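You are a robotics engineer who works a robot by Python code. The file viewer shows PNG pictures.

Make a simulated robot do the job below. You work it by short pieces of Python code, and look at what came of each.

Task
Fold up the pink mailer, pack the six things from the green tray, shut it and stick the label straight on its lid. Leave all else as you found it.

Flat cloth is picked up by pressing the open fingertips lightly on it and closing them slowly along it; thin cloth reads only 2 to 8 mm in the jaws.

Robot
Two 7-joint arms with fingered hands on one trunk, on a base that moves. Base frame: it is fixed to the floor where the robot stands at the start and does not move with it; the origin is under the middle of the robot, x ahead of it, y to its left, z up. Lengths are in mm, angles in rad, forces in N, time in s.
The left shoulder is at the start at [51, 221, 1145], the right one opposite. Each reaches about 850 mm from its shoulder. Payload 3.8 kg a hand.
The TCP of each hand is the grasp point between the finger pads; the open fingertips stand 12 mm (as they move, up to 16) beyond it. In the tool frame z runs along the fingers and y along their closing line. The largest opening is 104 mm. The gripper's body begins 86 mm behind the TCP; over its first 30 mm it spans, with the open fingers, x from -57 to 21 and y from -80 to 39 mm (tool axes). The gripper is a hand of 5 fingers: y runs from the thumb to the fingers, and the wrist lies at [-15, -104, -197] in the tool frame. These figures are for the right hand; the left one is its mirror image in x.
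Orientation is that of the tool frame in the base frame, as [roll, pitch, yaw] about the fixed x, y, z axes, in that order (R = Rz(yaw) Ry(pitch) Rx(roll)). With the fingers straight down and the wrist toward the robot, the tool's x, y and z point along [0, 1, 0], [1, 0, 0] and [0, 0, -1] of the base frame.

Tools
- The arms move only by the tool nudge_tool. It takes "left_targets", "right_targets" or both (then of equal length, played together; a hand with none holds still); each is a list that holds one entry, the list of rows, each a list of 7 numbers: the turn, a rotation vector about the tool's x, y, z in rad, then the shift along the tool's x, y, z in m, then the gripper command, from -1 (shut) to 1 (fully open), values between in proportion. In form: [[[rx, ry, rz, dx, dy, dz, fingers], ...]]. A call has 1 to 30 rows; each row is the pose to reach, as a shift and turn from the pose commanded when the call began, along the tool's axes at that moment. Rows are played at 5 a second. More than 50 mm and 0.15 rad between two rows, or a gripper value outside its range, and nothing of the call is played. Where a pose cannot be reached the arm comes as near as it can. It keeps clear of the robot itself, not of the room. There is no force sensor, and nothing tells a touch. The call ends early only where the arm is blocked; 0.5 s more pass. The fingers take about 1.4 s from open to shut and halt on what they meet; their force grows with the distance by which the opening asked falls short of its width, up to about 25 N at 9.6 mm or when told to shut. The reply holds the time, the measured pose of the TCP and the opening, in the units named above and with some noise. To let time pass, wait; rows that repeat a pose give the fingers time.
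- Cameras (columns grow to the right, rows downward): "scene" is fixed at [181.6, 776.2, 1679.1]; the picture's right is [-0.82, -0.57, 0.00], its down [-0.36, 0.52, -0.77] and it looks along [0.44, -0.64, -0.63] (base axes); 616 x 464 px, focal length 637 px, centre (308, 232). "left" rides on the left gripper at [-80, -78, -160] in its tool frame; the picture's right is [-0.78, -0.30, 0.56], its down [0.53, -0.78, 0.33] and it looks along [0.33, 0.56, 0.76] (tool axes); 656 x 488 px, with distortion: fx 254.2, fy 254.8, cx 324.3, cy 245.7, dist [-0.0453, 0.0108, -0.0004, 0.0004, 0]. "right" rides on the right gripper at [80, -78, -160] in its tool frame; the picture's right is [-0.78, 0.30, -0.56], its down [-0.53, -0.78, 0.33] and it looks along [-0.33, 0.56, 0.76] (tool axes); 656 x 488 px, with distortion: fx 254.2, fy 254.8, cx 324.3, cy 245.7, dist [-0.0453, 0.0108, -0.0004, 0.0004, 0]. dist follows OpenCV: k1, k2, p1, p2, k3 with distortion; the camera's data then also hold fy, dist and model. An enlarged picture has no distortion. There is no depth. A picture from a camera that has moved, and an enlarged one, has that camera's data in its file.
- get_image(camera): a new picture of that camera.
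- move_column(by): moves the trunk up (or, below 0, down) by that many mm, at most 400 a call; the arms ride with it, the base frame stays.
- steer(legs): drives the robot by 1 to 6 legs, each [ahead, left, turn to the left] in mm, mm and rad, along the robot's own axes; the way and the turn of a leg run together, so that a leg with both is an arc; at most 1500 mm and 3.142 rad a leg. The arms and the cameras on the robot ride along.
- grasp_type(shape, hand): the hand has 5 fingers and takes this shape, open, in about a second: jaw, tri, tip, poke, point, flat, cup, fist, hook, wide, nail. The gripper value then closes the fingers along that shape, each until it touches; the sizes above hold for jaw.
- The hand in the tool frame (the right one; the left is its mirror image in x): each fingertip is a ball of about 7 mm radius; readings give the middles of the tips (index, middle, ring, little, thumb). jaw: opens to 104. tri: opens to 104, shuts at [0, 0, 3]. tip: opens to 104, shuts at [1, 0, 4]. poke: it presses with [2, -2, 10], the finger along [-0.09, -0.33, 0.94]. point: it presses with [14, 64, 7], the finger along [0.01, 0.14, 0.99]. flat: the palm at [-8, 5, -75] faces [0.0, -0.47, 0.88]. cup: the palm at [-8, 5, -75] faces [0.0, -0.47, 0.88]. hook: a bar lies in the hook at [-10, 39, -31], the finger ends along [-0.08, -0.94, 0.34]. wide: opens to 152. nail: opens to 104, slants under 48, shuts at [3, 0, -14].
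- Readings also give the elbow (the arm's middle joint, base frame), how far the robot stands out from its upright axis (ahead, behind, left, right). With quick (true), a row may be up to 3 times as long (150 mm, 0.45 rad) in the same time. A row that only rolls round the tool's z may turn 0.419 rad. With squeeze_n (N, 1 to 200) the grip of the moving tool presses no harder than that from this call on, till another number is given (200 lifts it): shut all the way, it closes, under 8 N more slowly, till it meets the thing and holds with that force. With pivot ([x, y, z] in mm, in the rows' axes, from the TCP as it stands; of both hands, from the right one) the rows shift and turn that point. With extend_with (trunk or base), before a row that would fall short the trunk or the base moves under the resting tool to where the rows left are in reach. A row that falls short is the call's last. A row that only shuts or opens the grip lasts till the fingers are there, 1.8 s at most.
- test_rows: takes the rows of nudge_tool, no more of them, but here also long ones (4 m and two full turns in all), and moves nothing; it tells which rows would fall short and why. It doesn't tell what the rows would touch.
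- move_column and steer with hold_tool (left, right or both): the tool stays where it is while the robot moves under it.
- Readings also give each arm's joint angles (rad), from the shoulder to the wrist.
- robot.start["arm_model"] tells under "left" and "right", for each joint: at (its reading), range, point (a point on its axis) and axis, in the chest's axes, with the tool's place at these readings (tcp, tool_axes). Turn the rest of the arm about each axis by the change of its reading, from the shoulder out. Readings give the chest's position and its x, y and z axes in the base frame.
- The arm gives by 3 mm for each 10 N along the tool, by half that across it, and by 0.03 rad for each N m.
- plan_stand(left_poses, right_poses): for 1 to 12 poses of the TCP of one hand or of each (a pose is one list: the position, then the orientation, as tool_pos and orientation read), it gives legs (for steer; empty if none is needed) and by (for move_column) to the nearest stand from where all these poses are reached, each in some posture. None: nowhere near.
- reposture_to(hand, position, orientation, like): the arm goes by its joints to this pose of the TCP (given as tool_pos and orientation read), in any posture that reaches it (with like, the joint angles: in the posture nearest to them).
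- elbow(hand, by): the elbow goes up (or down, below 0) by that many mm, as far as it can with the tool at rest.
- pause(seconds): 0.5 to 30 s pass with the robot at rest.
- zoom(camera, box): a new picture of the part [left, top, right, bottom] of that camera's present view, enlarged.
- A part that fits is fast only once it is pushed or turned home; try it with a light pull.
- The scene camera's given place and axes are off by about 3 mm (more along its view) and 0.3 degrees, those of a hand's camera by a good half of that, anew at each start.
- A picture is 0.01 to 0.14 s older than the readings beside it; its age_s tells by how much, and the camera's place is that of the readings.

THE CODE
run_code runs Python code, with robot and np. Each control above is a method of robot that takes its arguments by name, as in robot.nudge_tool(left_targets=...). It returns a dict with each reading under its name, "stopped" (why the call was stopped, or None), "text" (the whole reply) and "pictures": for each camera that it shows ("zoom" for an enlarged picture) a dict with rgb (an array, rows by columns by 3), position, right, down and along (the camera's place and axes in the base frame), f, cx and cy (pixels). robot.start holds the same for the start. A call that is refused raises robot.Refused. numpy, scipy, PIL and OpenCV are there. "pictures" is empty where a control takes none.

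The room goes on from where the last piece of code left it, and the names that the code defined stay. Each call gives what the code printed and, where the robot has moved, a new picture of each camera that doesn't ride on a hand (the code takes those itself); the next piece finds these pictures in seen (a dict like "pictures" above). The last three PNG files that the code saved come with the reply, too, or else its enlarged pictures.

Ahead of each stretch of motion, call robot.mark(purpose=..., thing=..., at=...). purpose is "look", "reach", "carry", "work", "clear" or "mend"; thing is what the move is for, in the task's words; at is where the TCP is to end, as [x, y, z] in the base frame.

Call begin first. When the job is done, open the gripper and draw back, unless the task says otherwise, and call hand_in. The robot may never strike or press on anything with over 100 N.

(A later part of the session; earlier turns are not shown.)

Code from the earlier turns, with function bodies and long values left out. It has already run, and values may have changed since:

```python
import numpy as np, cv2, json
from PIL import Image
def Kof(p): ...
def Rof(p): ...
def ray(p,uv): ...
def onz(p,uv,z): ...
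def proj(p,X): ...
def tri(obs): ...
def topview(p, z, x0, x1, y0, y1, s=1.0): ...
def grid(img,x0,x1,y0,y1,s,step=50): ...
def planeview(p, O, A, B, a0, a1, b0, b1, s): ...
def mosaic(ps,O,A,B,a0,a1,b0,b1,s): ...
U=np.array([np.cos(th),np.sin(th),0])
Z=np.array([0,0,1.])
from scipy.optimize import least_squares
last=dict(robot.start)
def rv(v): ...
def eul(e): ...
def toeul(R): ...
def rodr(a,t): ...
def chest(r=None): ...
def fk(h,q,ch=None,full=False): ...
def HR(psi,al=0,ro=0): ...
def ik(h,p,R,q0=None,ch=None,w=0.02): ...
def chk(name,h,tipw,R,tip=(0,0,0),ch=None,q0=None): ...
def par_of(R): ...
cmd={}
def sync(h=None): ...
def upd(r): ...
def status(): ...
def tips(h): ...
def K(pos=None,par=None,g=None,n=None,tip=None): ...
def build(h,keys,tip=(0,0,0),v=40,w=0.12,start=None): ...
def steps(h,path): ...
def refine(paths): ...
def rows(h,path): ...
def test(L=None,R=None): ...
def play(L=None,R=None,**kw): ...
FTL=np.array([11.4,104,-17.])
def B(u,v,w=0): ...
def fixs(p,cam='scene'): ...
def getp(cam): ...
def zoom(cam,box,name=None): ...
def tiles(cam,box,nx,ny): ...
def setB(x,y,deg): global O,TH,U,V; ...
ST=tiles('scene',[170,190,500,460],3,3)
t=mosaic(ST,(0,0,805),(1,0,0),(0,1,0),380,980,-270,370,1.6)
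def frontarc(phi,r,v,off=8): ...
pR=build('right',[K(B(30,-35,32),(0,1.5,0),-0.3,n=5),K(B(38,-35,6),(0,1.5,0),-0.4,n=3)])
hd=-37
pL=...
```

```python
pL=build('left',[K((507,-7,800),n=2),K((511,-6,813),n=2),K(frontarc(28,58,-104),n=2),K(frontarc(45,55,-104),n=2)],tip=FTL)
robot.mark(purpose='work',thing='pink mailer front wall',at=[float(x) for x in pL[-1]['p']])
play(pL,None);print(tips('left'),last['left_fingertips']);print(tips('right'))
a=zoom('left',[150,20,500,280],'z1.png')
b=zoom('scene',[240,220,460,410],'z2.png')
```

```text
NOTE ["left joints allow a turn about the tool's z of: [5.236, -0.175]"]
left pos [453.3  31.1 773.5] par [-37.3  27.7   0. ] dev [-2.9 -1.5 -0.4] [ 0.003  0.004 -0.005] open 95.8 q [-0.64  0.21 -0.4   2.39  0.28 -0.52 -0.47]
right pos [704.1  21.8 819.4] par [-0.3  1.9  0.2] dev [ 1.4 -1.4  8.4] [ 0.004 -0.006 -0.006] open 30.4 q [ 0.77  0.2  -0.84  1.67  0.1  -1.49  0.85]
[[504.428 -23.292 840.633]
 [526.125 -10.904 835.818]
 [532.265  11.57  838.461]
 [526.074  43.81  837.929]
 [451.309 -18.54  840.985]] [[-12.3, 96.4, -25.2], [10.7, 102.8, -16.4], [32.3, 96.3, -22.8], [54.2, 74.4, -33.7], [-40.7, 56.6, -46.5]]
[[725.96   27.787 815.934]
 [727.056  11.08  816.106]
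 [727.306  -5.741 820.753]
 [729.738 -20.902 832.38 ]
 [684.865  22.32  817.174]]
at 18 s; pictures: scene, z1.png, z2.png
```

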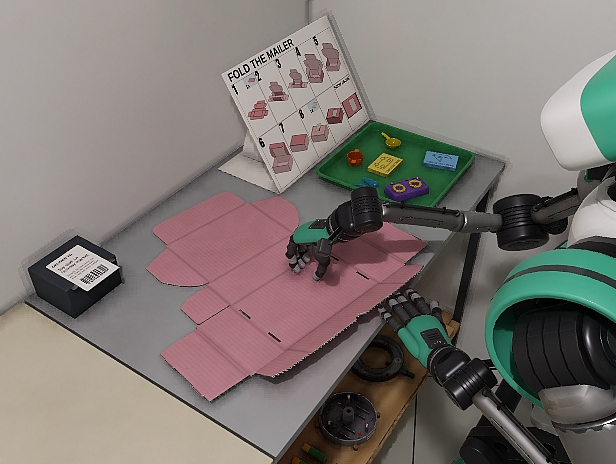

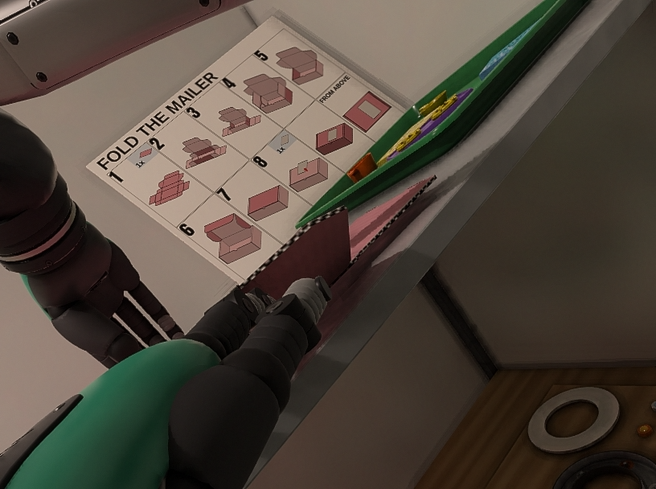

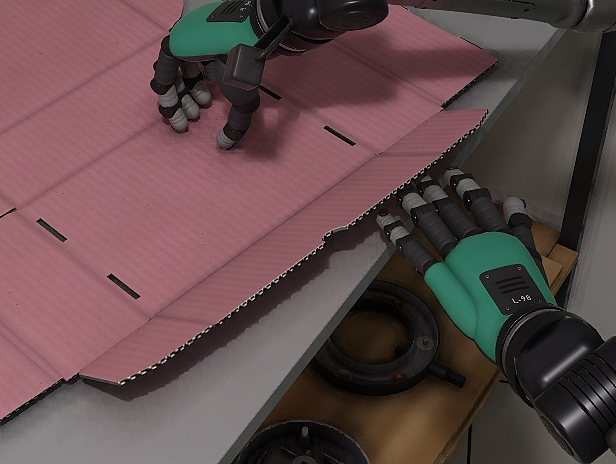

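```python
def mir(P,su=1,sv=1): return [(su*a,sv*b) for a,b in P]
ear=[(82,120),(82,191),(85,195),(139,195),(151,172),(155,120)]
flap=[(160,112.5),(162,125),(168,137),(176,147),(200,167),(224,180.5),(282,180.5),(305,112.5)]
outer=[(-80.5,123.5),(-80.5,201),(80.5,201),(80.5,123.5)]
spine=[(-77,201),(-77,207.5),(77,207.5),(77,201)]
inner=[(-77,207.5),(-73.5,283.5),(-57,283.5),(-55,286.5),(-29,286.5),(-27,283.5),(27,283.5),(29,286.5),(55,286.5),(57,283.5),(73.5,283.5),(77,207.5)]
PAN={'base':(None,None,None,[(-79,-123.5),(-79,123.5),(79,123.5),(79,-123.5)]),
'front':('base',(-79,0),(0,1),[(-79,-120),(-156.5,-120),(-156.5,-10),(-146,0),(-156.5,10),(-156.5,120),(-79,120)]),
'back':('base',(79,0),(0,-1),[(79,-120),(157,-120),(157,120),(79,120)]),
'lid':('back',(157,0),(0,-1),[(157,-112.5),(311,-112.5),(311,112.5),(157,112.5)]),
'tuck':('lid',(311,0),(0,-1),[(311,-107.5),(364,-107.5),(378,-101.5),(384,-87),(384,87),(378,101.5),(364,107.5),(311,107.5)])}
for n,s in(('L',1),('R',-1)):
    PAN['ef'+n]=('front',(0,120*s),(s,0),mir(ear,-1,s));PAN['eb'+n]=('back',(0,120*s),(s,0),mir(ear,1,s))
    PAN['fl'+n]=('lid',(0,112.5*s),(s,0),mir(flap,1,s))
    PAN['o'+n]=('base',(0,123.5*s),(s,0),mir(outer,1,s));PAN['s'+n]=('o'+n,(0,201*s),(s,0),mir(spine,1,s));PAN['i'+n]=('s'+n,(0,207.5*s),(s,0),mir(inner,1,s))
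SLOTS=[[(a*26,b*114.3),(a*58,b*114.3),(a*58,b*118.7),(a*26,b*118.7)] for a in(1,-1) for b in(1,-1)]
M=dict(x=673.3,y=65.7,z=805.,th=-12.65,pitch=0.,roll=0.,**{k:0. for k in PAN if k!='base'})
def xf(pan,m):
    if pan=='base':
        d=np.radians;return rv([0,0,d(m['th'])])@rv([0,d(m['pitch']),0])@rv([d(m['roll']),0,0]),np.array([m['x'],m['y'],m['z']])
    par,pt,ax,_=PAN[pan];R,t=xf(par,m)
    c=np.array([pt[0],pt[1],-1.]);Ri=rodr((ax[0],ax[1],0),np.radians(m[pan]))
    return R@Ri,R@(c-Ri@c)+t
def MP(pan,u,v,w=0,m=None):
    R,t=xf(pan,m or M);return R@np.array([u,v,w],float)+t
def overlay(p,name,m=None,pans=None,extra=None,scale=1):
    m=m or M;img=cv2.resize(p['rgb'],None,fx=scale,fy=scale,interpolation=cv2.INTER_CUBIC)
    def poly(W,col):
        W=np.array(W);D=np.vstack([np.linspace(W[i],W[(i+1)%len(W)],8) for i in range(len(W))]);uv=(proj(p,D)+0.5)*scale-0.5
        for a,b in zip(uv[:-1],uv[1:]):
            if max(np.abs(a).max(),np.abs(b).max())<4000: cv2.line(img,tuple(np.round(a*8).astype(int)),tuple(np.round(b*8).astype(int)),col,1,cv2.LINE_AA,3)
    for k in pans or PAN:
        poly([MP(k,a,b,0,m) for a,b in PAN[k][3]],(0,255,255) if k[0] in 'ei' or k[:2]=='fl' else (255,255,0))
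    if not pans or 'base' in pans:
        for s in SLOTS: poly([MP('base',a,b,0,m) for a,b in s],(0,255,0))
    if extra is not None:
        for uv in (proj(p,extra)+0.5)*scale-0.5: cv2.circle(img,tuple(np.round(uv).astype(int)),3,(255,0,0),-1)
    if name: Image.fromarray(img).save(name)
    return img
def fit(obs,free,m=None,commit=True):
    m=dict(m or M);x0=np.array([m[k] for k in free])
    def f(x):
        mm=dict(m);mm.update(zip(free,x));r=[]
        for p,pan,uvw,px in obs:
            X=MP(pan,*uvw,m=mm);d=np.linalg.norm(X-p['position']);r+=list((proj(p,X)[0]-px)*d/p['f'])
        return np.r_[r,0.01*(x-x0)]
    s=least_squares(f,x0);m.update(zip(free,map(float,s.x)))
    print({k:round(m[k],1) for k in free},'res mm',np.hypot(*s.fun[:2*len(obs)].reshape(-1,2).T).round(1))
    if commit: M.update(m);setB(M['x'],M['y'],M['th'])
    return m
fit([(b,'base',(-42,116.5),(123.5,286.5)),(b,'base',(42,116.5),(52,230.5)),(b,'base',(-42,-116.5),(339.5,135.5)),(b,'front',(-156.5,0),(338,229)),(b,'efR',(-139,-195),(487,111)),(b,'efL',(-139,195),(120,382)),(b,'iR',(-73.5,-283.5),(497,60))],['x','y','th','z','pitch','front'])
overlay(b,'z2.png',scale=1.5,extra=np.vstack([tips('left'),tips('right')]));
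```

```text
{'x': 682.3, 'y': 61.2, 'th': -11.7, 'z': 804.0, 'pitch': 3.4, 'front': 32.2} res mm [1.2 0.7 0.3 3.5 2.5 0.3 0.4]
at 18 s; pictures: z2.png
```

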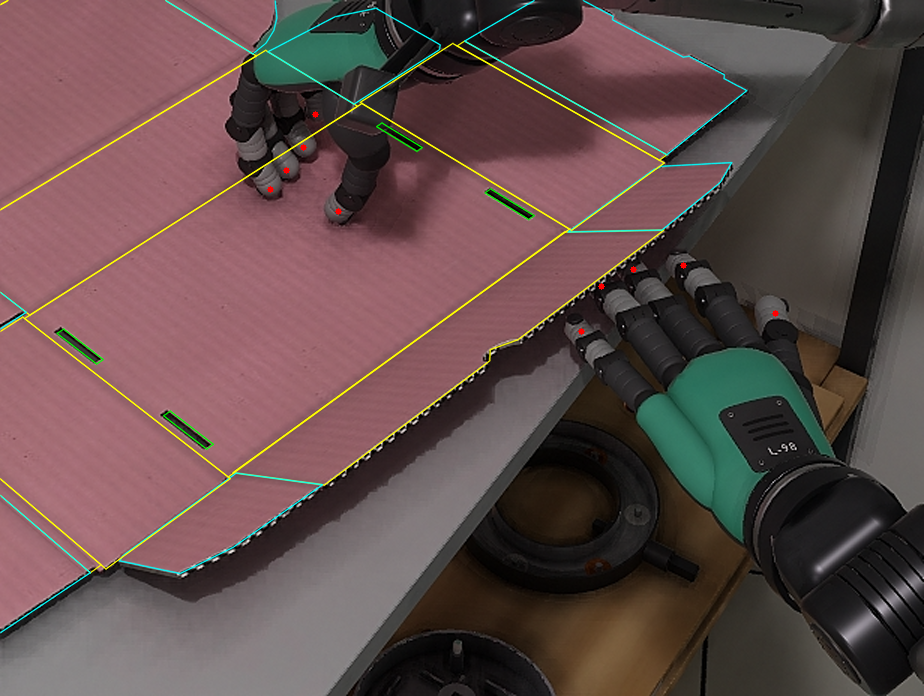

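```python
M.update(x=678.5,y=67,z=805,pitch=0);setB(M['x'],M['y'],M['th'])
pL=build('left',[K(frontarc(60,52,-100),(-35,24,0),n=2),K(frontarc(80,55,-95),(-33,20,0),n=2),K(frontarc(100,58,-92),(-32,16,0),n=2),K(frontarc(117,60,-90),(-32,12,0),n=2)],tip=FTL)
robot.mark(purpose='work',thing='pink mailer front wall',at=[float(x) for x in pL[-1]['p']])
play(pL,None);print(tips('left'),last['left_fingertips']);print(tips('right'))
b=zoom('scene',[220,220,440,410])
M['front']=110;overlay(b,'z2.png',scale=1.5,pans=['base','front','efL','efR'],extra=np.vstack([tips('left'),tips('right')]));
```

```text
NOTE ["left joints allow a turn about the tool's z of: [2.094, 0.0]"]
left pos [511.2  33.1 825.3] par [-32.1  12.4   0.3] dev [-2.1 -0.   2. ] [ 0.002 -0.008 -0.002] open 95.8 q [-0.21  0.05 -0.49  2.42 -0.02 -1.22 -0.14]
right pos [701.6  22.2 816.5] par [-0.2  1.5  0.1] dev [-1.1 -1.   5.5] [ 0.001 -0.    -0.004] open 31.1 q [ 0.76  0.2  -0.84  1.67  0.1  -1.49  0.85]
[[579.693 -24.763 870.465]
 [598.618 -11.671 861.93 ]
 [608.829  12.395 876.838]
 [594.932  44.279 875.374]
 [527.767 -25.773 882.587]] [[-12.3, 96.4, -25.2], [8.8, 103.4, -14.8], [34.7, 102.5, -30.1], [54.3, 74.1, -34.7], [-40.7, 56.6, -46.5]]
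[[723.427  28.221 812.885]
 [724.558  11.516 813.1  ]
 [724.869  -5.29  817.795]
 [727.402 -20.411 829.452]
 [675.297  21.604 812.399]]
at 20 s; pictures: scene, z2.png
```

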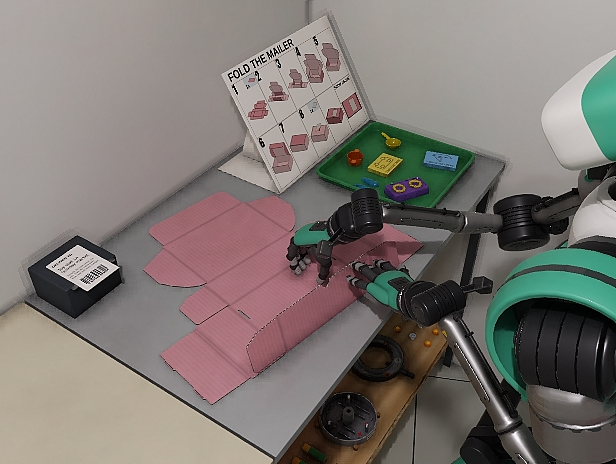

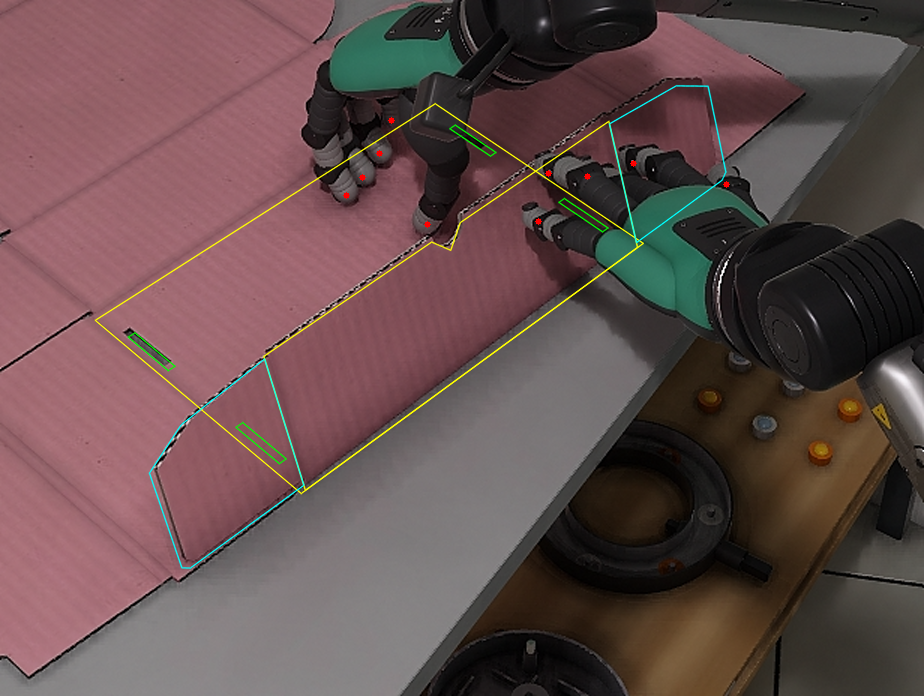

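```python
s=1.5
fit([(b,'base',(42,116.5),(149/s,348/s)),(b,'base',(80,120),(92/s,313/s)),(b,'iL',(-73.5,283.5),(27/s,673/s)),(b,'iR',(-73.5,-283.5),(804/s,94/s)),(b,'front',(-156.5,120),(266/s,353/s)),(b,'efR',(-151,-172),(670/s,79/s))],['x','y','th','front'])
pL=build('left',[K(frontarc(70,58,-70,12),(-36,16,0),n=4)],tip=FTL)
robot.mark(purpose='clear',thing='pink mailer front wall',at=[float(x) for x in pL[-1]['p']])
play(pL,None);print(tips('left'),last['left_fingertips'])
b=zoom('scene',[220,220,440,410])
M['front']=85;overlay(b,'z2.png',scale=1.5,pans=['base','front','efL','efR'],extra=np.vstack([tips('left'),tips('right')]));
```

```text
{'x': 684.4, 'y': 65.3, 'th': -10.6, 'front': 106.4} res mm [2.  0.5 2.2 2.1 0.3 0.9]
NOTE ["left joints allow a turn about the tool's z of: [5.411, 0.0]"]
left pos [478.7  62.6 810.1] par [-35.8  16.2   0.1] dev [-0.8 -1.   0.2] [-0.001 -0.005  0.004] open 95.8 q [-0.38  0.3  -0.41  2.51  0.14 -0.99 -0.13]
right pos [701.5  22.3 816.1] par [-0.2  1.5 -0.1] dev [-1.2 -0.9  5.1] [-0.001 -0.    -0.004] open 31.9 q [ 0.76  0.2  -0.84  1.67  0.1  -1.49  0.85]
[[540.792   2.53  861.242]
 [563.826  15.261 861.335]
 [568.116  36.582 860.421]
 [560.224  70.621 864.256]
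 [488.343   5.317 870.498]] [[-12.3, 96.4, -25.2], [11.5, 107.2, -22.1], [31.3, 98.3, -23.7], [54.3, 74.1, -34.7], [-40.7, 56.6, -46.5]]
at 22 s; pictures: scene, z2.png
```

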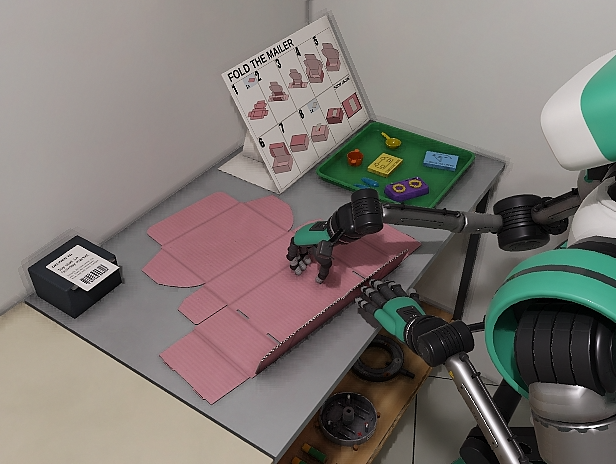

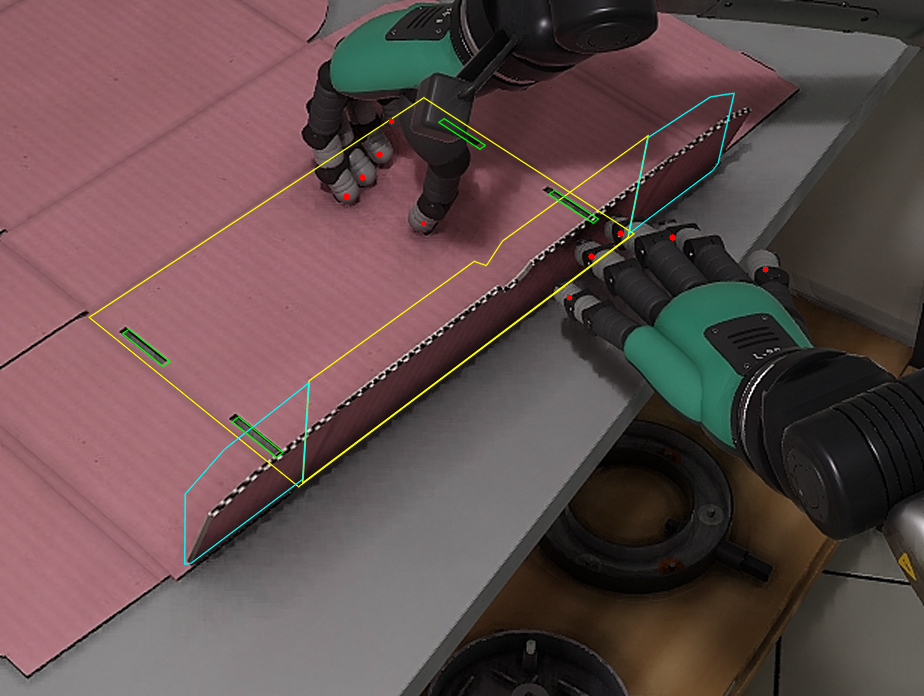

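```python
fit([(b,'base',(42,116.5),(143/s,346/s)),(b,'base',(-42,116.5),(254/s,433/s)),(b,'base',(-42,-116.5),(570/s,204/s)),(b,'base',(80,120),(88/s,313/s)),(b,'iL',(-73.5,283.5),(27/s,672/s)),(b,'iR',(-73.5,-283.5),(798/s,88/s)),(b,'efL',(-139,195),(210/s,514/s)),(b,'efR',(-139,-195),(750/s,108/s))],['x','y','th','front'])
pL=build('left',[K(frontarc(48,62,-50,16),(-42,20,0),n=3)],tip=FTL)
play(pL,None);print(tips('left'),last['left_fingertips'])
b=zoom('scene',[220,220,440,410])
M['front']=60;overlay(b,'z2.png',scale=1.5,pans=['base','front','efL','efR'],extra=np.vstack([tips('left'),tips('right')]));
```

```text
{'x': 687.3, 'y': 64.7, 'th': -10.2, 'front': 69.1} res mm [0.6 0.4 1.6 1.3 1.8 1.3 1.1 0.9]
NOTE ["left joints allow a turn about the tool's z of: [5.061, -0.698]"]
left pos [471.2  91.6 790.7] par [-42.1  20.1   0.2] dev [-1.  -0.3  2.4] [ 0.002 -0.004 -0.002] open 95.8 q [-0.47  0.53 -0.27  2.48  0.45 -0.74 -0.23]
right pos [702.1  21.3 815.1] par [-0.2  1.5 -0.1] dev [-0.6 -1.9  4.1] [-0.001 -0.    -0.003] open 29.6 q [ 0.77  0.2  -0.84  1.67  0.1  -1.49  0.85]
[[523.554  27.409 847.426]
 [547.578  36.979 845.729]
 [555.254  60.093 846.706]
 [549.458  93.354 848.774]
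 [471.335  36.284 853.648]] [[-12.3, 96.4, -25.2], [10.9, 106.5, -19.6], [33.2, 97.6, -23.8], [54.0, 73.3, -34.8], [-40.7, 56.6, -46.5]]
at 23 s; pictures: scene, z2.png
```

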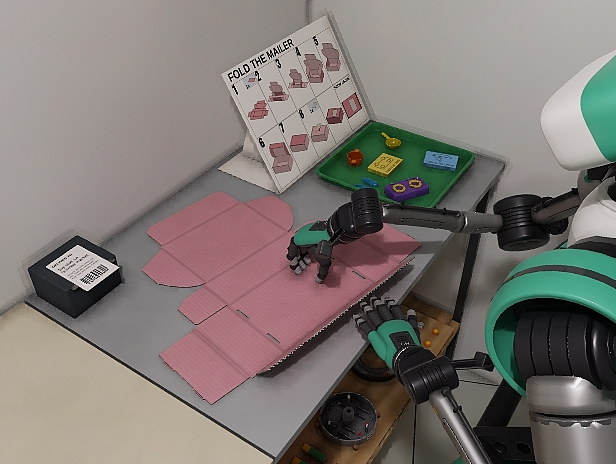

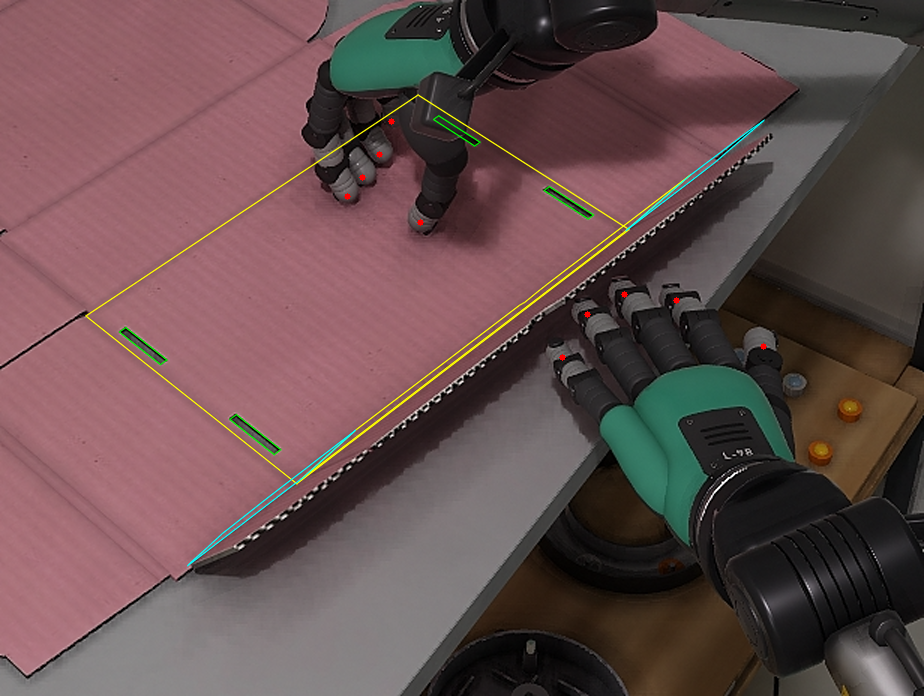

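```python
fit([(b,'efL',(-139,195),(237/s,547/s)),(b,'efR',(-139,-195),(771/s,134/s))],['front'])
a=zoom('left',[120,0,520,300]);overlay(a,'z1.png',pans=['front','efL','efR'],extra=tips('left'))
c=getp('right');overlay(c,'z3.png',scale=1.5,pans=['base','front','efL','efR']);
```

```text
{'front': 51.6} res mm [1.8 1.3]
at 23 s; pictures: z1.png, z3.png
```

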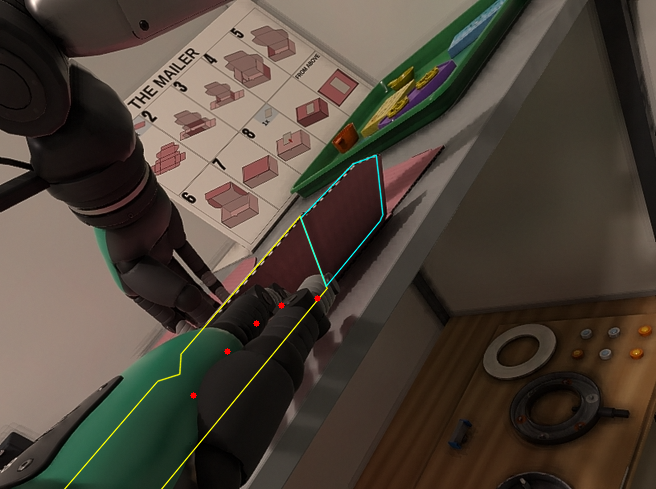

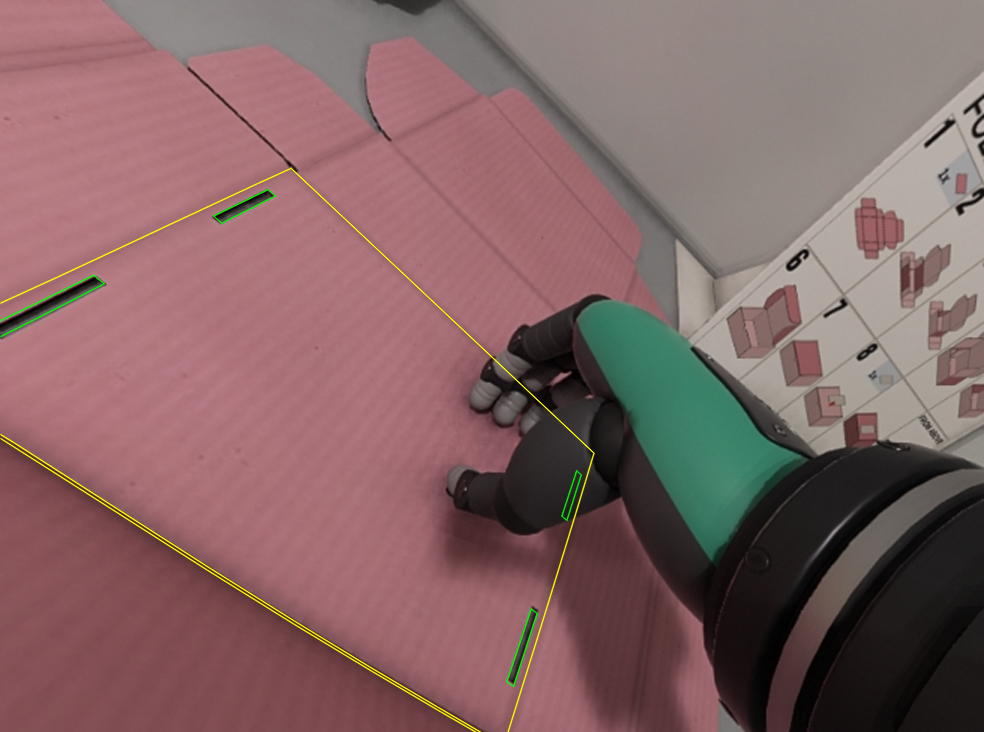

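```python
pR=build('right',[K(B(34,-38,12),(0,1.5,0),-0.55,n=1),K(B(46,-36,6.5),(0,1.5,0),-0.55,n=2)])
pL=build('left',[K(frontarc(52,60,-35,10),(-42,20,0),n=3),K(frontarc(80,58,-20),(-42,18,0),n=2),K(frontarc(110,58,-10),(-42,14,0),n=2),K(frontarc(135,60,-5),(-42,10,0),n=2),K(frontarc(153,61,-5),(-42,8,0),n=2)],tip=FTL)
test(pL,pR)
robot.mark(purpose='work',thing='pink mailer front wall',at=[float(x) for x in pL[-1]['p']])
play(pL,pR);print(tips('left'),last['left_fingertips']);print(tips('right'))
b=zoom('scene',[220,220,440,410])
M['front']=140;overlay(b,'z2.png',scale=1.5,pans=['base','front','efL','efR'],extra=np.vstack([tips('left'),tips('right')]));
```

```text
11 rows; every row is in reach
left fingertips at the last pose, as now bent (base frame): [[636.0, 53.0, 847.0], [660.0, 63.0, 844.0], [668.0, 85.0, 846.0], [663.0, 118.0, 853.0], [586.0, 59.0, 863.0]]
right fingertips at the last pose, as now bent (base frame): [[747.0, 26.0, 810.0], [748.0, 9.0, 810.0], [748.0, -7.0, 814.0], [750.0, -23.0, 826.0], [702.0, 20.0, 809.0]]
NOTE ["left joints allow a turn about the tool's z of: [2.793, -1.396]", "right joints allow a turn about the tool's z of: [1.571, -2.094]"]
left pos [576.  121.7 811.4] par [-42.1   8.7   0.2] dev [-0.2 -2.   3.4] [-0.006 -0.012 -0.002] open 95.8 q [ 0.11  0.55 -0.31  2.24  0.64 -1.16 -0.13]
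right pos [725.9  21.4 815.4] par [-0.2  1.5  0.1] dev [-0.3  0.2  3.9] [ 0.001 -0.    -0.004] open 25.1 q [ 0.81  0.18 -0.83  1.57  0.11 -1.44  0.82]
[[635.5    51.145 850.911]
 [658.619  58.837 849.299]
 [667.845  83.642 851.839]
 [661.911 116.605 857.153]
 [584.83   58.573 865.8  ]] [[-12.3, 96.4, -25.2], [8.9, 108.0, -21.7], [33.5, 98.7, -25.6], [54.0, 73.3, -34.8], [-40.7, 56.6, -46.5]]
[[745.21   27.53  812.418]
 [745.15   10.33  812.201]
 [744.797  -5.972 815.578]
 [747.005 -21.493 828.127]
 [704.481  21.185 812.029]]
at 26 s; pictures: scene, z2.png
```

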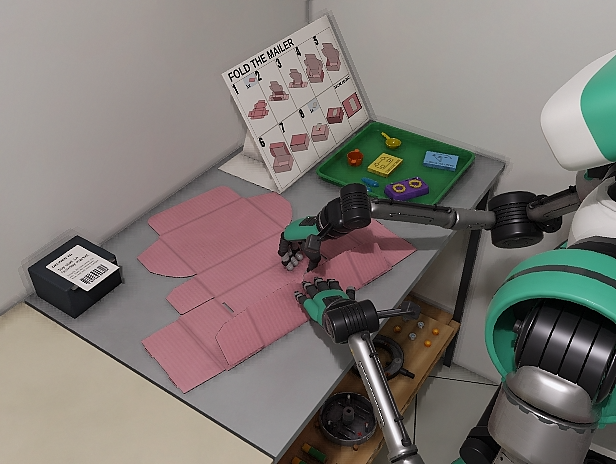

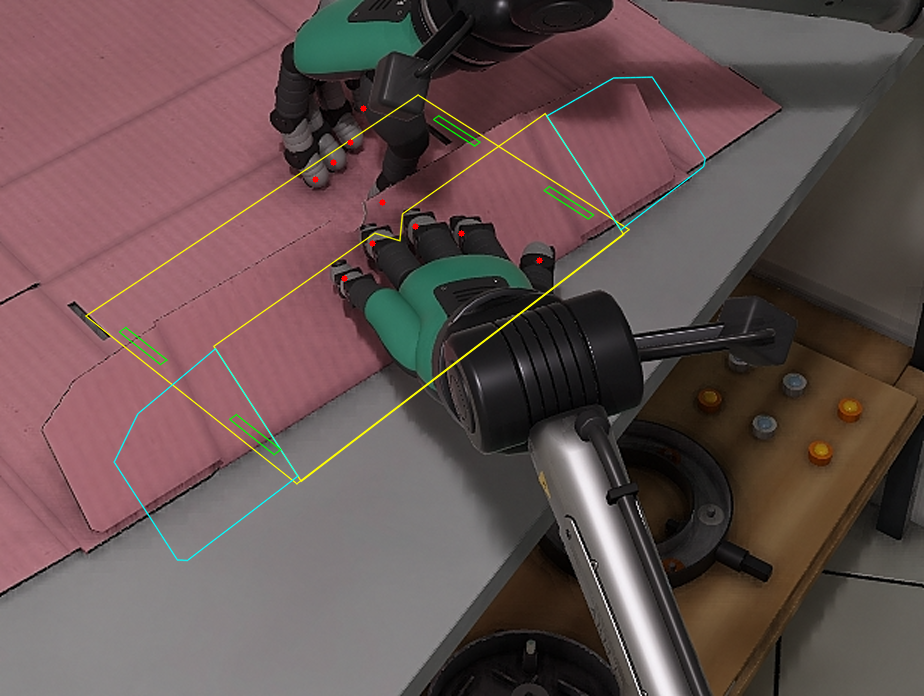

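```python
ST=tiles('scene',[130,180,440,410],3,3)
t=mosaic(ST,(0,0,805),(1,0,0),(0,1,0),500,1140,-280,390,1.5)
Image.fromarray(grid(t,500,1140,-280,390,1.5,20)).save('t1.png')
fit([(b,'base',(42,116.5),(88/s,320/s)),(b,'base',(80,120),(39/s,285/s)),(b,'iR',(-73.5,-283.5),(781/s,110/s)),(b,'oL',(-80.5,201),(87/s,551/s)),(b,'efL',(-139,195,-2),(43/s,430/s)),(b,'efR',(-139,-195,-2),(636/s,84/s))],['x','y','th','front'])
overlay(b,'z2.png',scale=1.5,extra=np.vstack([tips('left'),tips('right')]));
```

```text
{'x': 711.6, 'y': 74.0, 'th': -15.5, 'front': 130.4} res mm [0.9 0.9 1.8 0.7 1.3 0.9]
at 26 s; pictures: t1.png, z2.png
```

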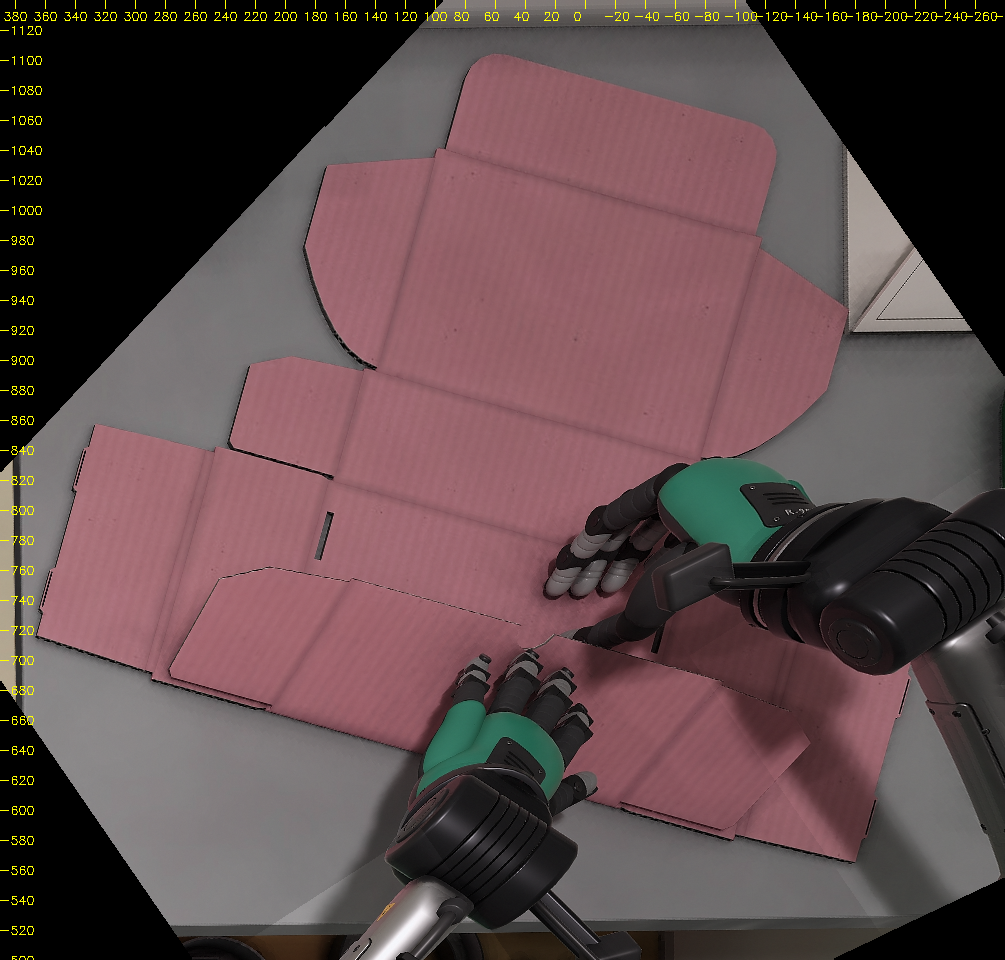

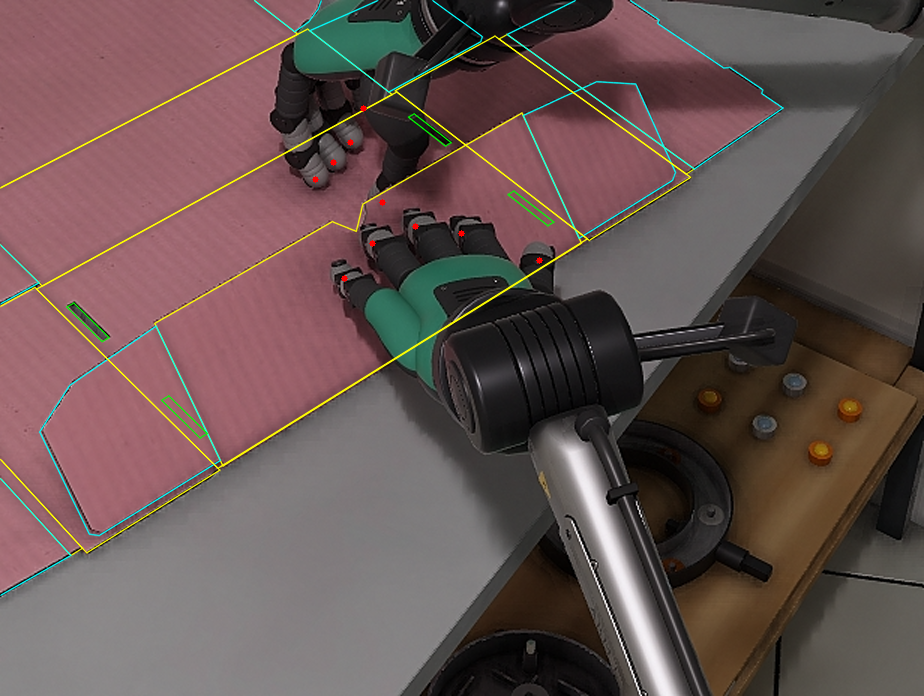

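```python
pR=build('right',[K(cmd['right']['p']+[12,0,0.5],None,-1,n=3)])
pL=build('left',[K(cmd['left']['p']+cmd['left']['R']@FTL+[2,0,-1],n=2),K(frontarc(157,56,-26),(-42,6,0),n=3),K(n=2)],tip=FTL)
robot.mark(purpose='work',thing='pink mailer front wall',at=[float(x) for x in pL[-1]['p']])
play(pL,pR);print(tips('left'),last['left_fingertips']);print(tips('right'))
b=zoom('scene',[190,210,430,400])
M['front']=146;overlay(b,'z2.png',scale=1.5,extra=np.vstack([tips('left'),tips('right')]));
```

```text
NOTE ["left joints allow a turn about the tool's z of: [2.793, -1.571]", "right joints allow a turn about the tool's z of: [1.396, -2.094]"]
left pos [593.  117.  809.6] par [-42.1   7.2   0.3] dev [0.9 0.3 3.6] [-0.01  -0.02  -0.002] open 95.8 q [ 0.2   0.51 -0.36  2.17  0.63 -1.21 -0.12]
right pos [736.8  19.6 814.4] par [-0.3  1.6  0.1] dev [-1.4 -1.6  2.4] [ 0.002 -0.002 -0.005] open 0.0 q [ 0.83  0.16 -0.82  1.52  0.12 -1.42  0.81]
[[653.225  45.704 846.602]
 [677.186  55.49  842.514]
 [684.601  78.28  845.846]
 [681.444 110.988 853.8  ]
 [602.842  52.823 862.578]] [[-12.3, 96.4, -25.2], [11.0, 107.0, -19.6], [32.9, 97.7, -24.0], [55.1, 74.6, -34.8], [-40.7, 56.6, -46.5]]
[[737.446  29.204 810.935]
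 [739.735   8.592 811.362]
 [739.853  -7.716 814.937]
 [742.557 -23.352 826.19 ]
 [736.931  20.201 813.404]]
at 28 s; pictures: scene, z2.png
```

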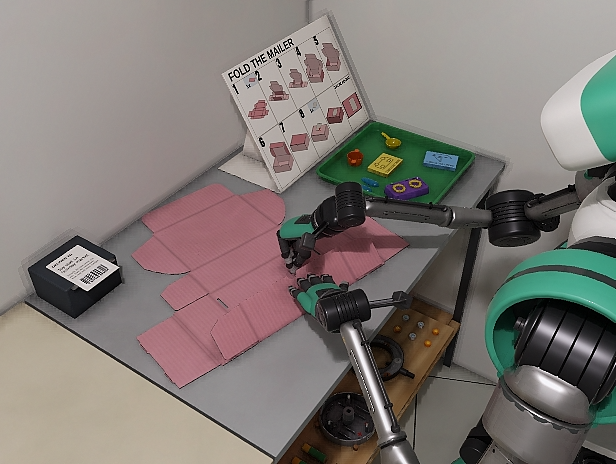

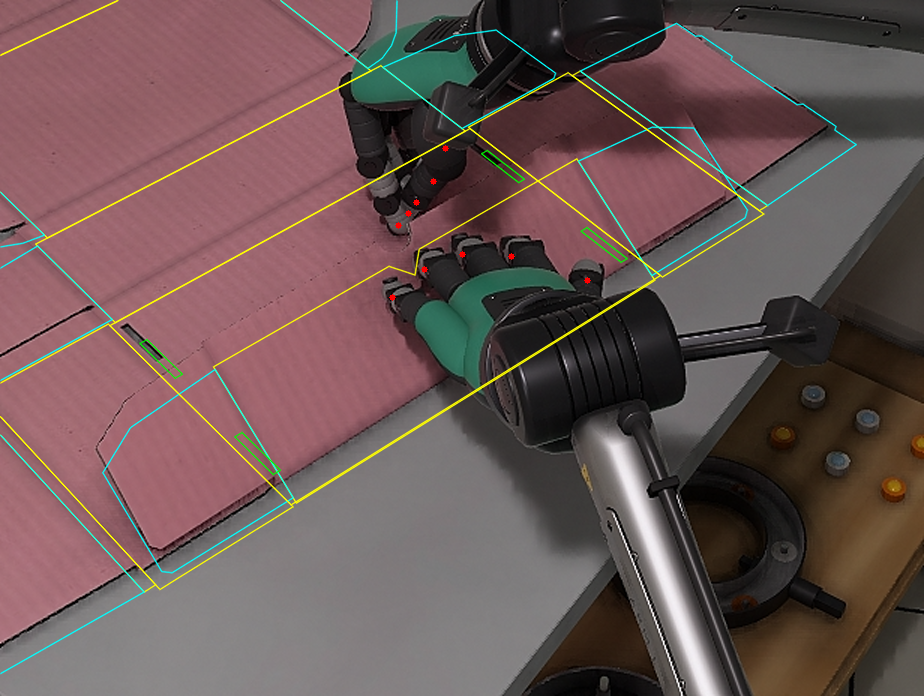

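```python
ST=tiles('scene',[130,170,440,400],3,3)
t=mosaic(ST,(0,0,805),(1,0,0),(0,1,0),540,1160,-280,390,1.5)
Image.fromarray(grid(t,540,1160,-280,390,1.5,20)).save('t1.png')
fit([(b,'base',(42,116.5),(142/s,342/s)),(b,'base',(80,120),(93/s,307/s)),(b,'iR',(-73.5,-283.5),(829/s,124/s)),(b,'oL',(-80.5,201),(145/s,567/s)),(b,'efL',(-139,195,-2),(96/s,446/s)),(b,'efR',(-139,-195,-2),(687/s,115/s))],['x','y','th','front'])
overlay(b,'z2.png',scale=1.5,extra=np.vstack([tips('left'),tips('right')]));
```

```text
{'x': 727.4, 'y': 70.3, 'th': -15.0, 'front': 132.3} res mm [0.3 1.6 2.7 2.  2.  6.1]
at 28 s; pictures: t1.png, z2.png
```

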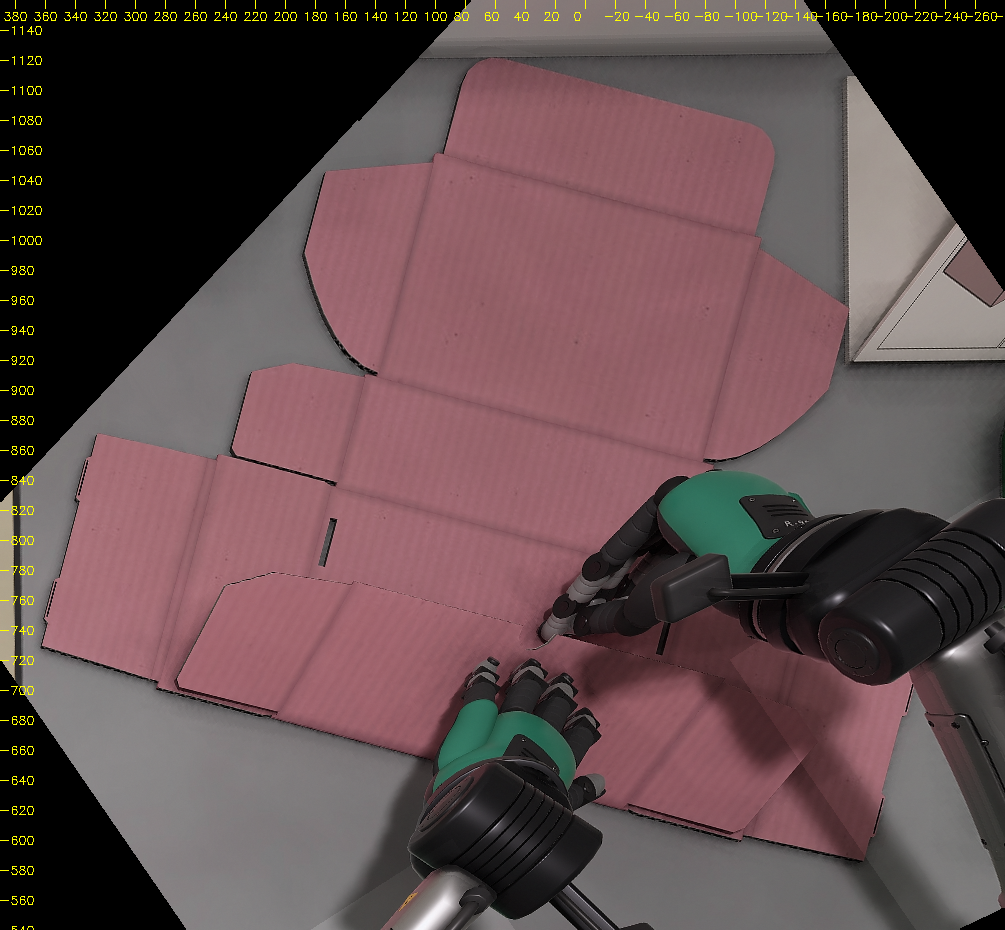

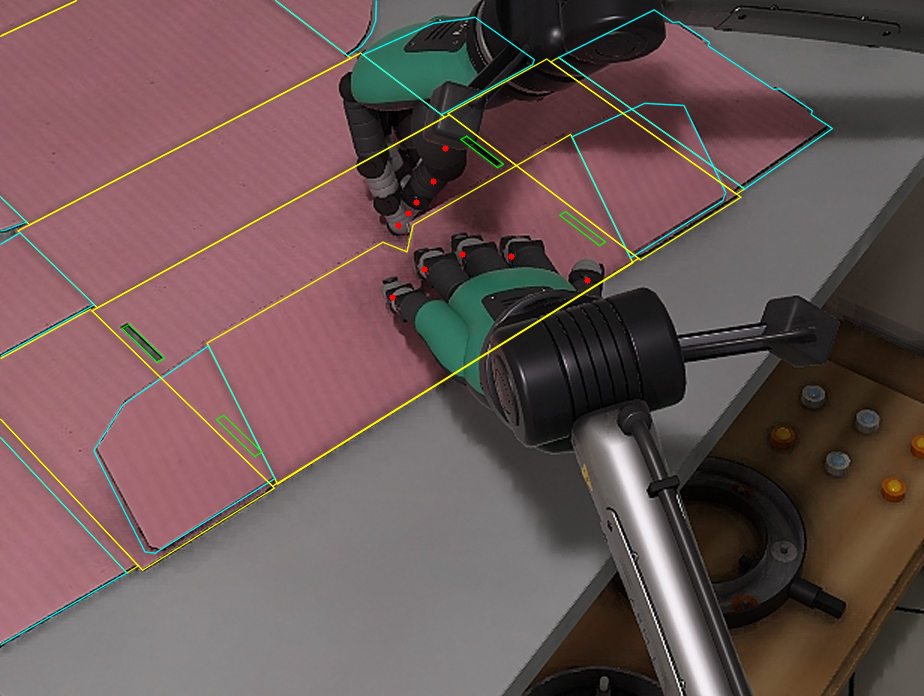

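```python
pR=build('right',[K(cmd['right']['p']+[0,0,-2.5],None,-1,n=1)])
t0=cmd['left']['p']+cmd['left']['R']@FTL
pL=build('left',[K(t0,n=1),K(t0+U*8-Z*9,n=3),K(n=2)],tip=FTL)
robot.mark(purpose='work',thing='pink mailer front wall',at=[float(x) for x in pL[-1]['p']])
play(pL,pR);print(tips('left'),last['left_fingertips']);print(tips('right'))
b=zoom('scene',[190,210,430,400])
M['front']=146;overlay(b,'z2.png',scale=1.5,extra=np.vstack([tips('left'),tips('right')]));
c=getp('right');overlay(c,'z3.png',scale=1.5,pans=['base','front','efL','efR']);
```

```text
NOTE ["left joints allow a turn about the tool's z of: [2.618, -1.571]", "right joints allow a turn about the tool's z of: [1.396, -1.92]"]
left pos [599.4 113.1 802.6] par [-42.1   8.3   0.6] dev [-0.4 -1.5  5.6] [-0.02  -0.037 -0.002] open 95.8 q [ 0.2   0.5  -0.37  2.14  0.62 -1.17 -0.14]
right pos [736.1  21.8 815.1] par [-0.   1.9 -0.1] dev [-2.1  0.6  5.6] [-0.001 -0.006 -0.001] open 0.0 q [ 0.83  0.16 -0.82  1.52  0.12 -1.41  0.81]
[[658.949  42.19  841.394]
 [682.524  51.13  837.644]
 [690.044  75.032 840.181]
 [686.811 108.178 847.711]
 [608.297  49.479 856.41 ]] [[-12.3, 96.4, -25.2], [10.1, 107.2, -19.6], [32.9, 97.2, -23.4], [55.4, 73.9, -34.2], [-40.7, 56.6, -46.5]]
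[[735.109  27.598 811.86 ]
 [739.383   9.095 812.319]
 [738.481  -4.402 815.104]
 [741.981 -21.093 827.042]
 [740.459  18.598 816.346]]
at 30 s; pictures: scene, z2.png, z3.png
```

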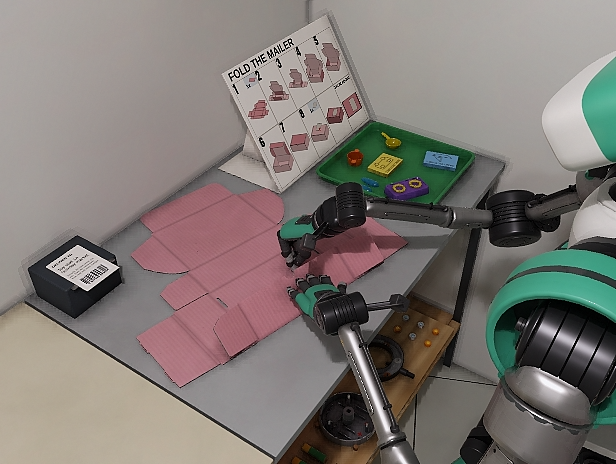

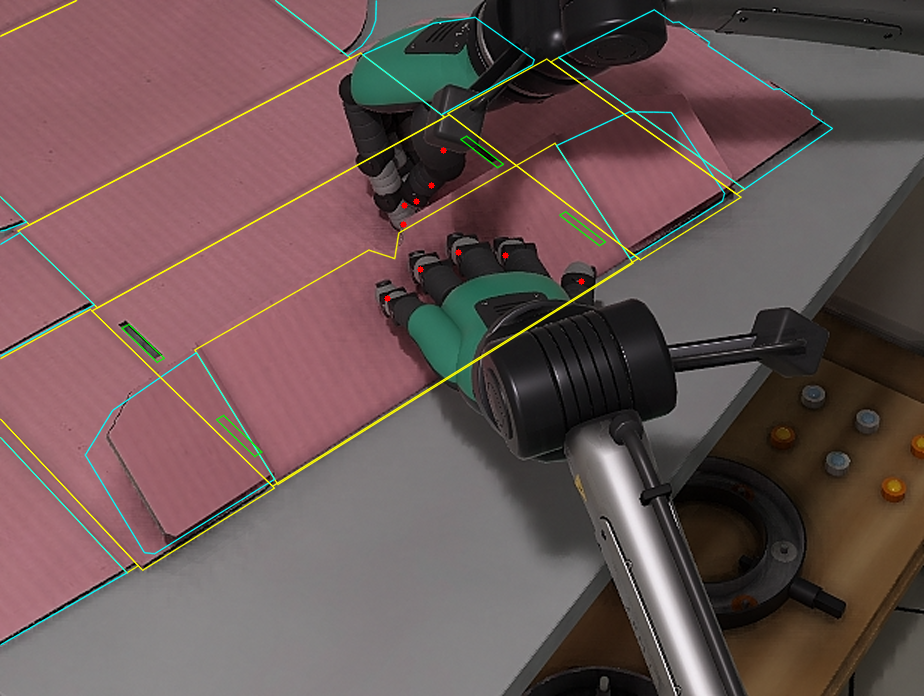

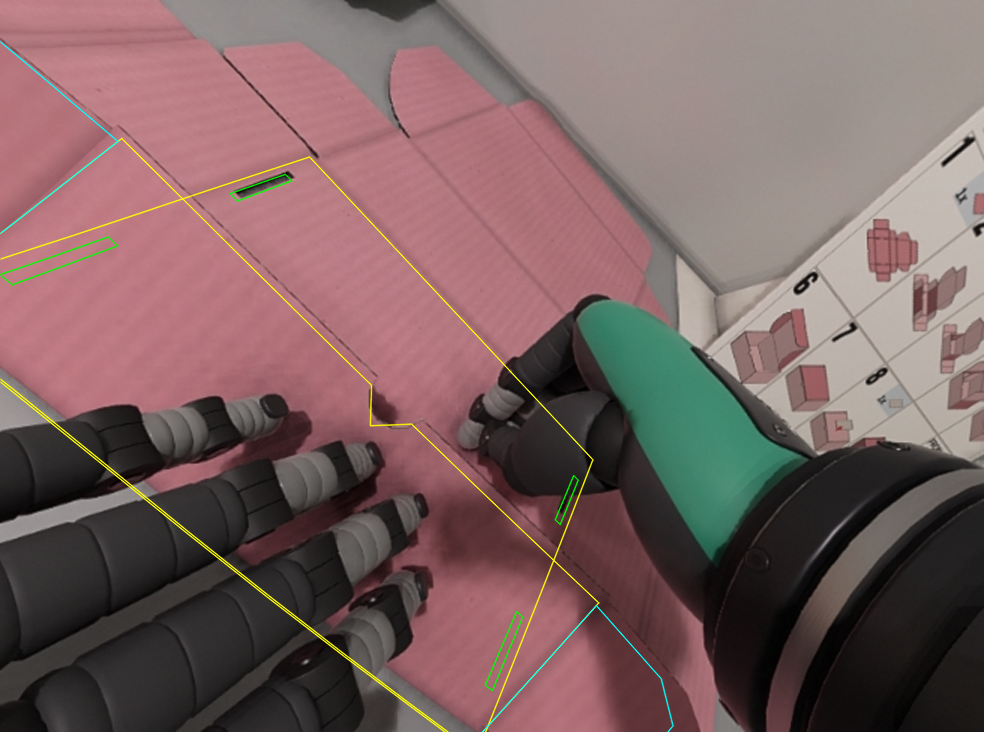

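```python
M.update(x=729.2,y=70.3,th=-15);setB(M['x'],M['y'],M['th'])
pL=build('left',[K(frontarc(125,60,-22),(-42,10,0),n=2),K(frontarc(95,62,-5,14),(-44,14,0),n=2),K(frontarc(72,64,30,22),(-48,16,0),n=3)],tip=FTL)
robot.mark(purpose='clear',thing='pink mailer front wall',at=[float(x) for x in pL[-1]['p']])
play(pL,None);print(tips('left'),last['left_fingertips'])
b=zoom('scene',[190,200,430,390])
M['front']=85;overlay(b,'z2.png',scale=1.5,extra=np.vstack([tips('left'),tips('right')]));
c=getp('right');overlay(c,'z3.png',scale=1.5,pans=['base','front','efL','efR']);
```

```text
NOTE ["left joints allow a turn about the tool's z of: [3.316, -1.222]"]
left pos [549.7 194.6 814.2] par [-48.1  16.1  -0.1] dev [0.6 1.2 0.6] [-0.002  0.001 -0.001] open 95.8 q [-0.21  0.75  0.02  2.28  1.1  -0.91 -0.48]
right pos [735.4  20.8 813.4] par [-0.1  1.7 -0.1] dev [-2.8 -0.4  3.9] [-0.001 -0.003 -0.002] open 0.0 q [ 0.83  0.16 -0.82  1.52  0.12 -1.41  0.81]
[[597.872 122.736 865.135]
 [622.298 129.956 862.105]
 [632.017 150.865 864.24 ]
 [632.118 185.923 867.416]
 [547.259 136.602 874.637]] [[-12.3, 96.4, -25.2], [10.7, 106.1, -19.3], [31.9, 98.0, -23.9], [55.4, 73.9, -34.2], [-40.7, 56.6, -46.5]]
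at 32 s; pictures: scene, z2.png, z3.png
```

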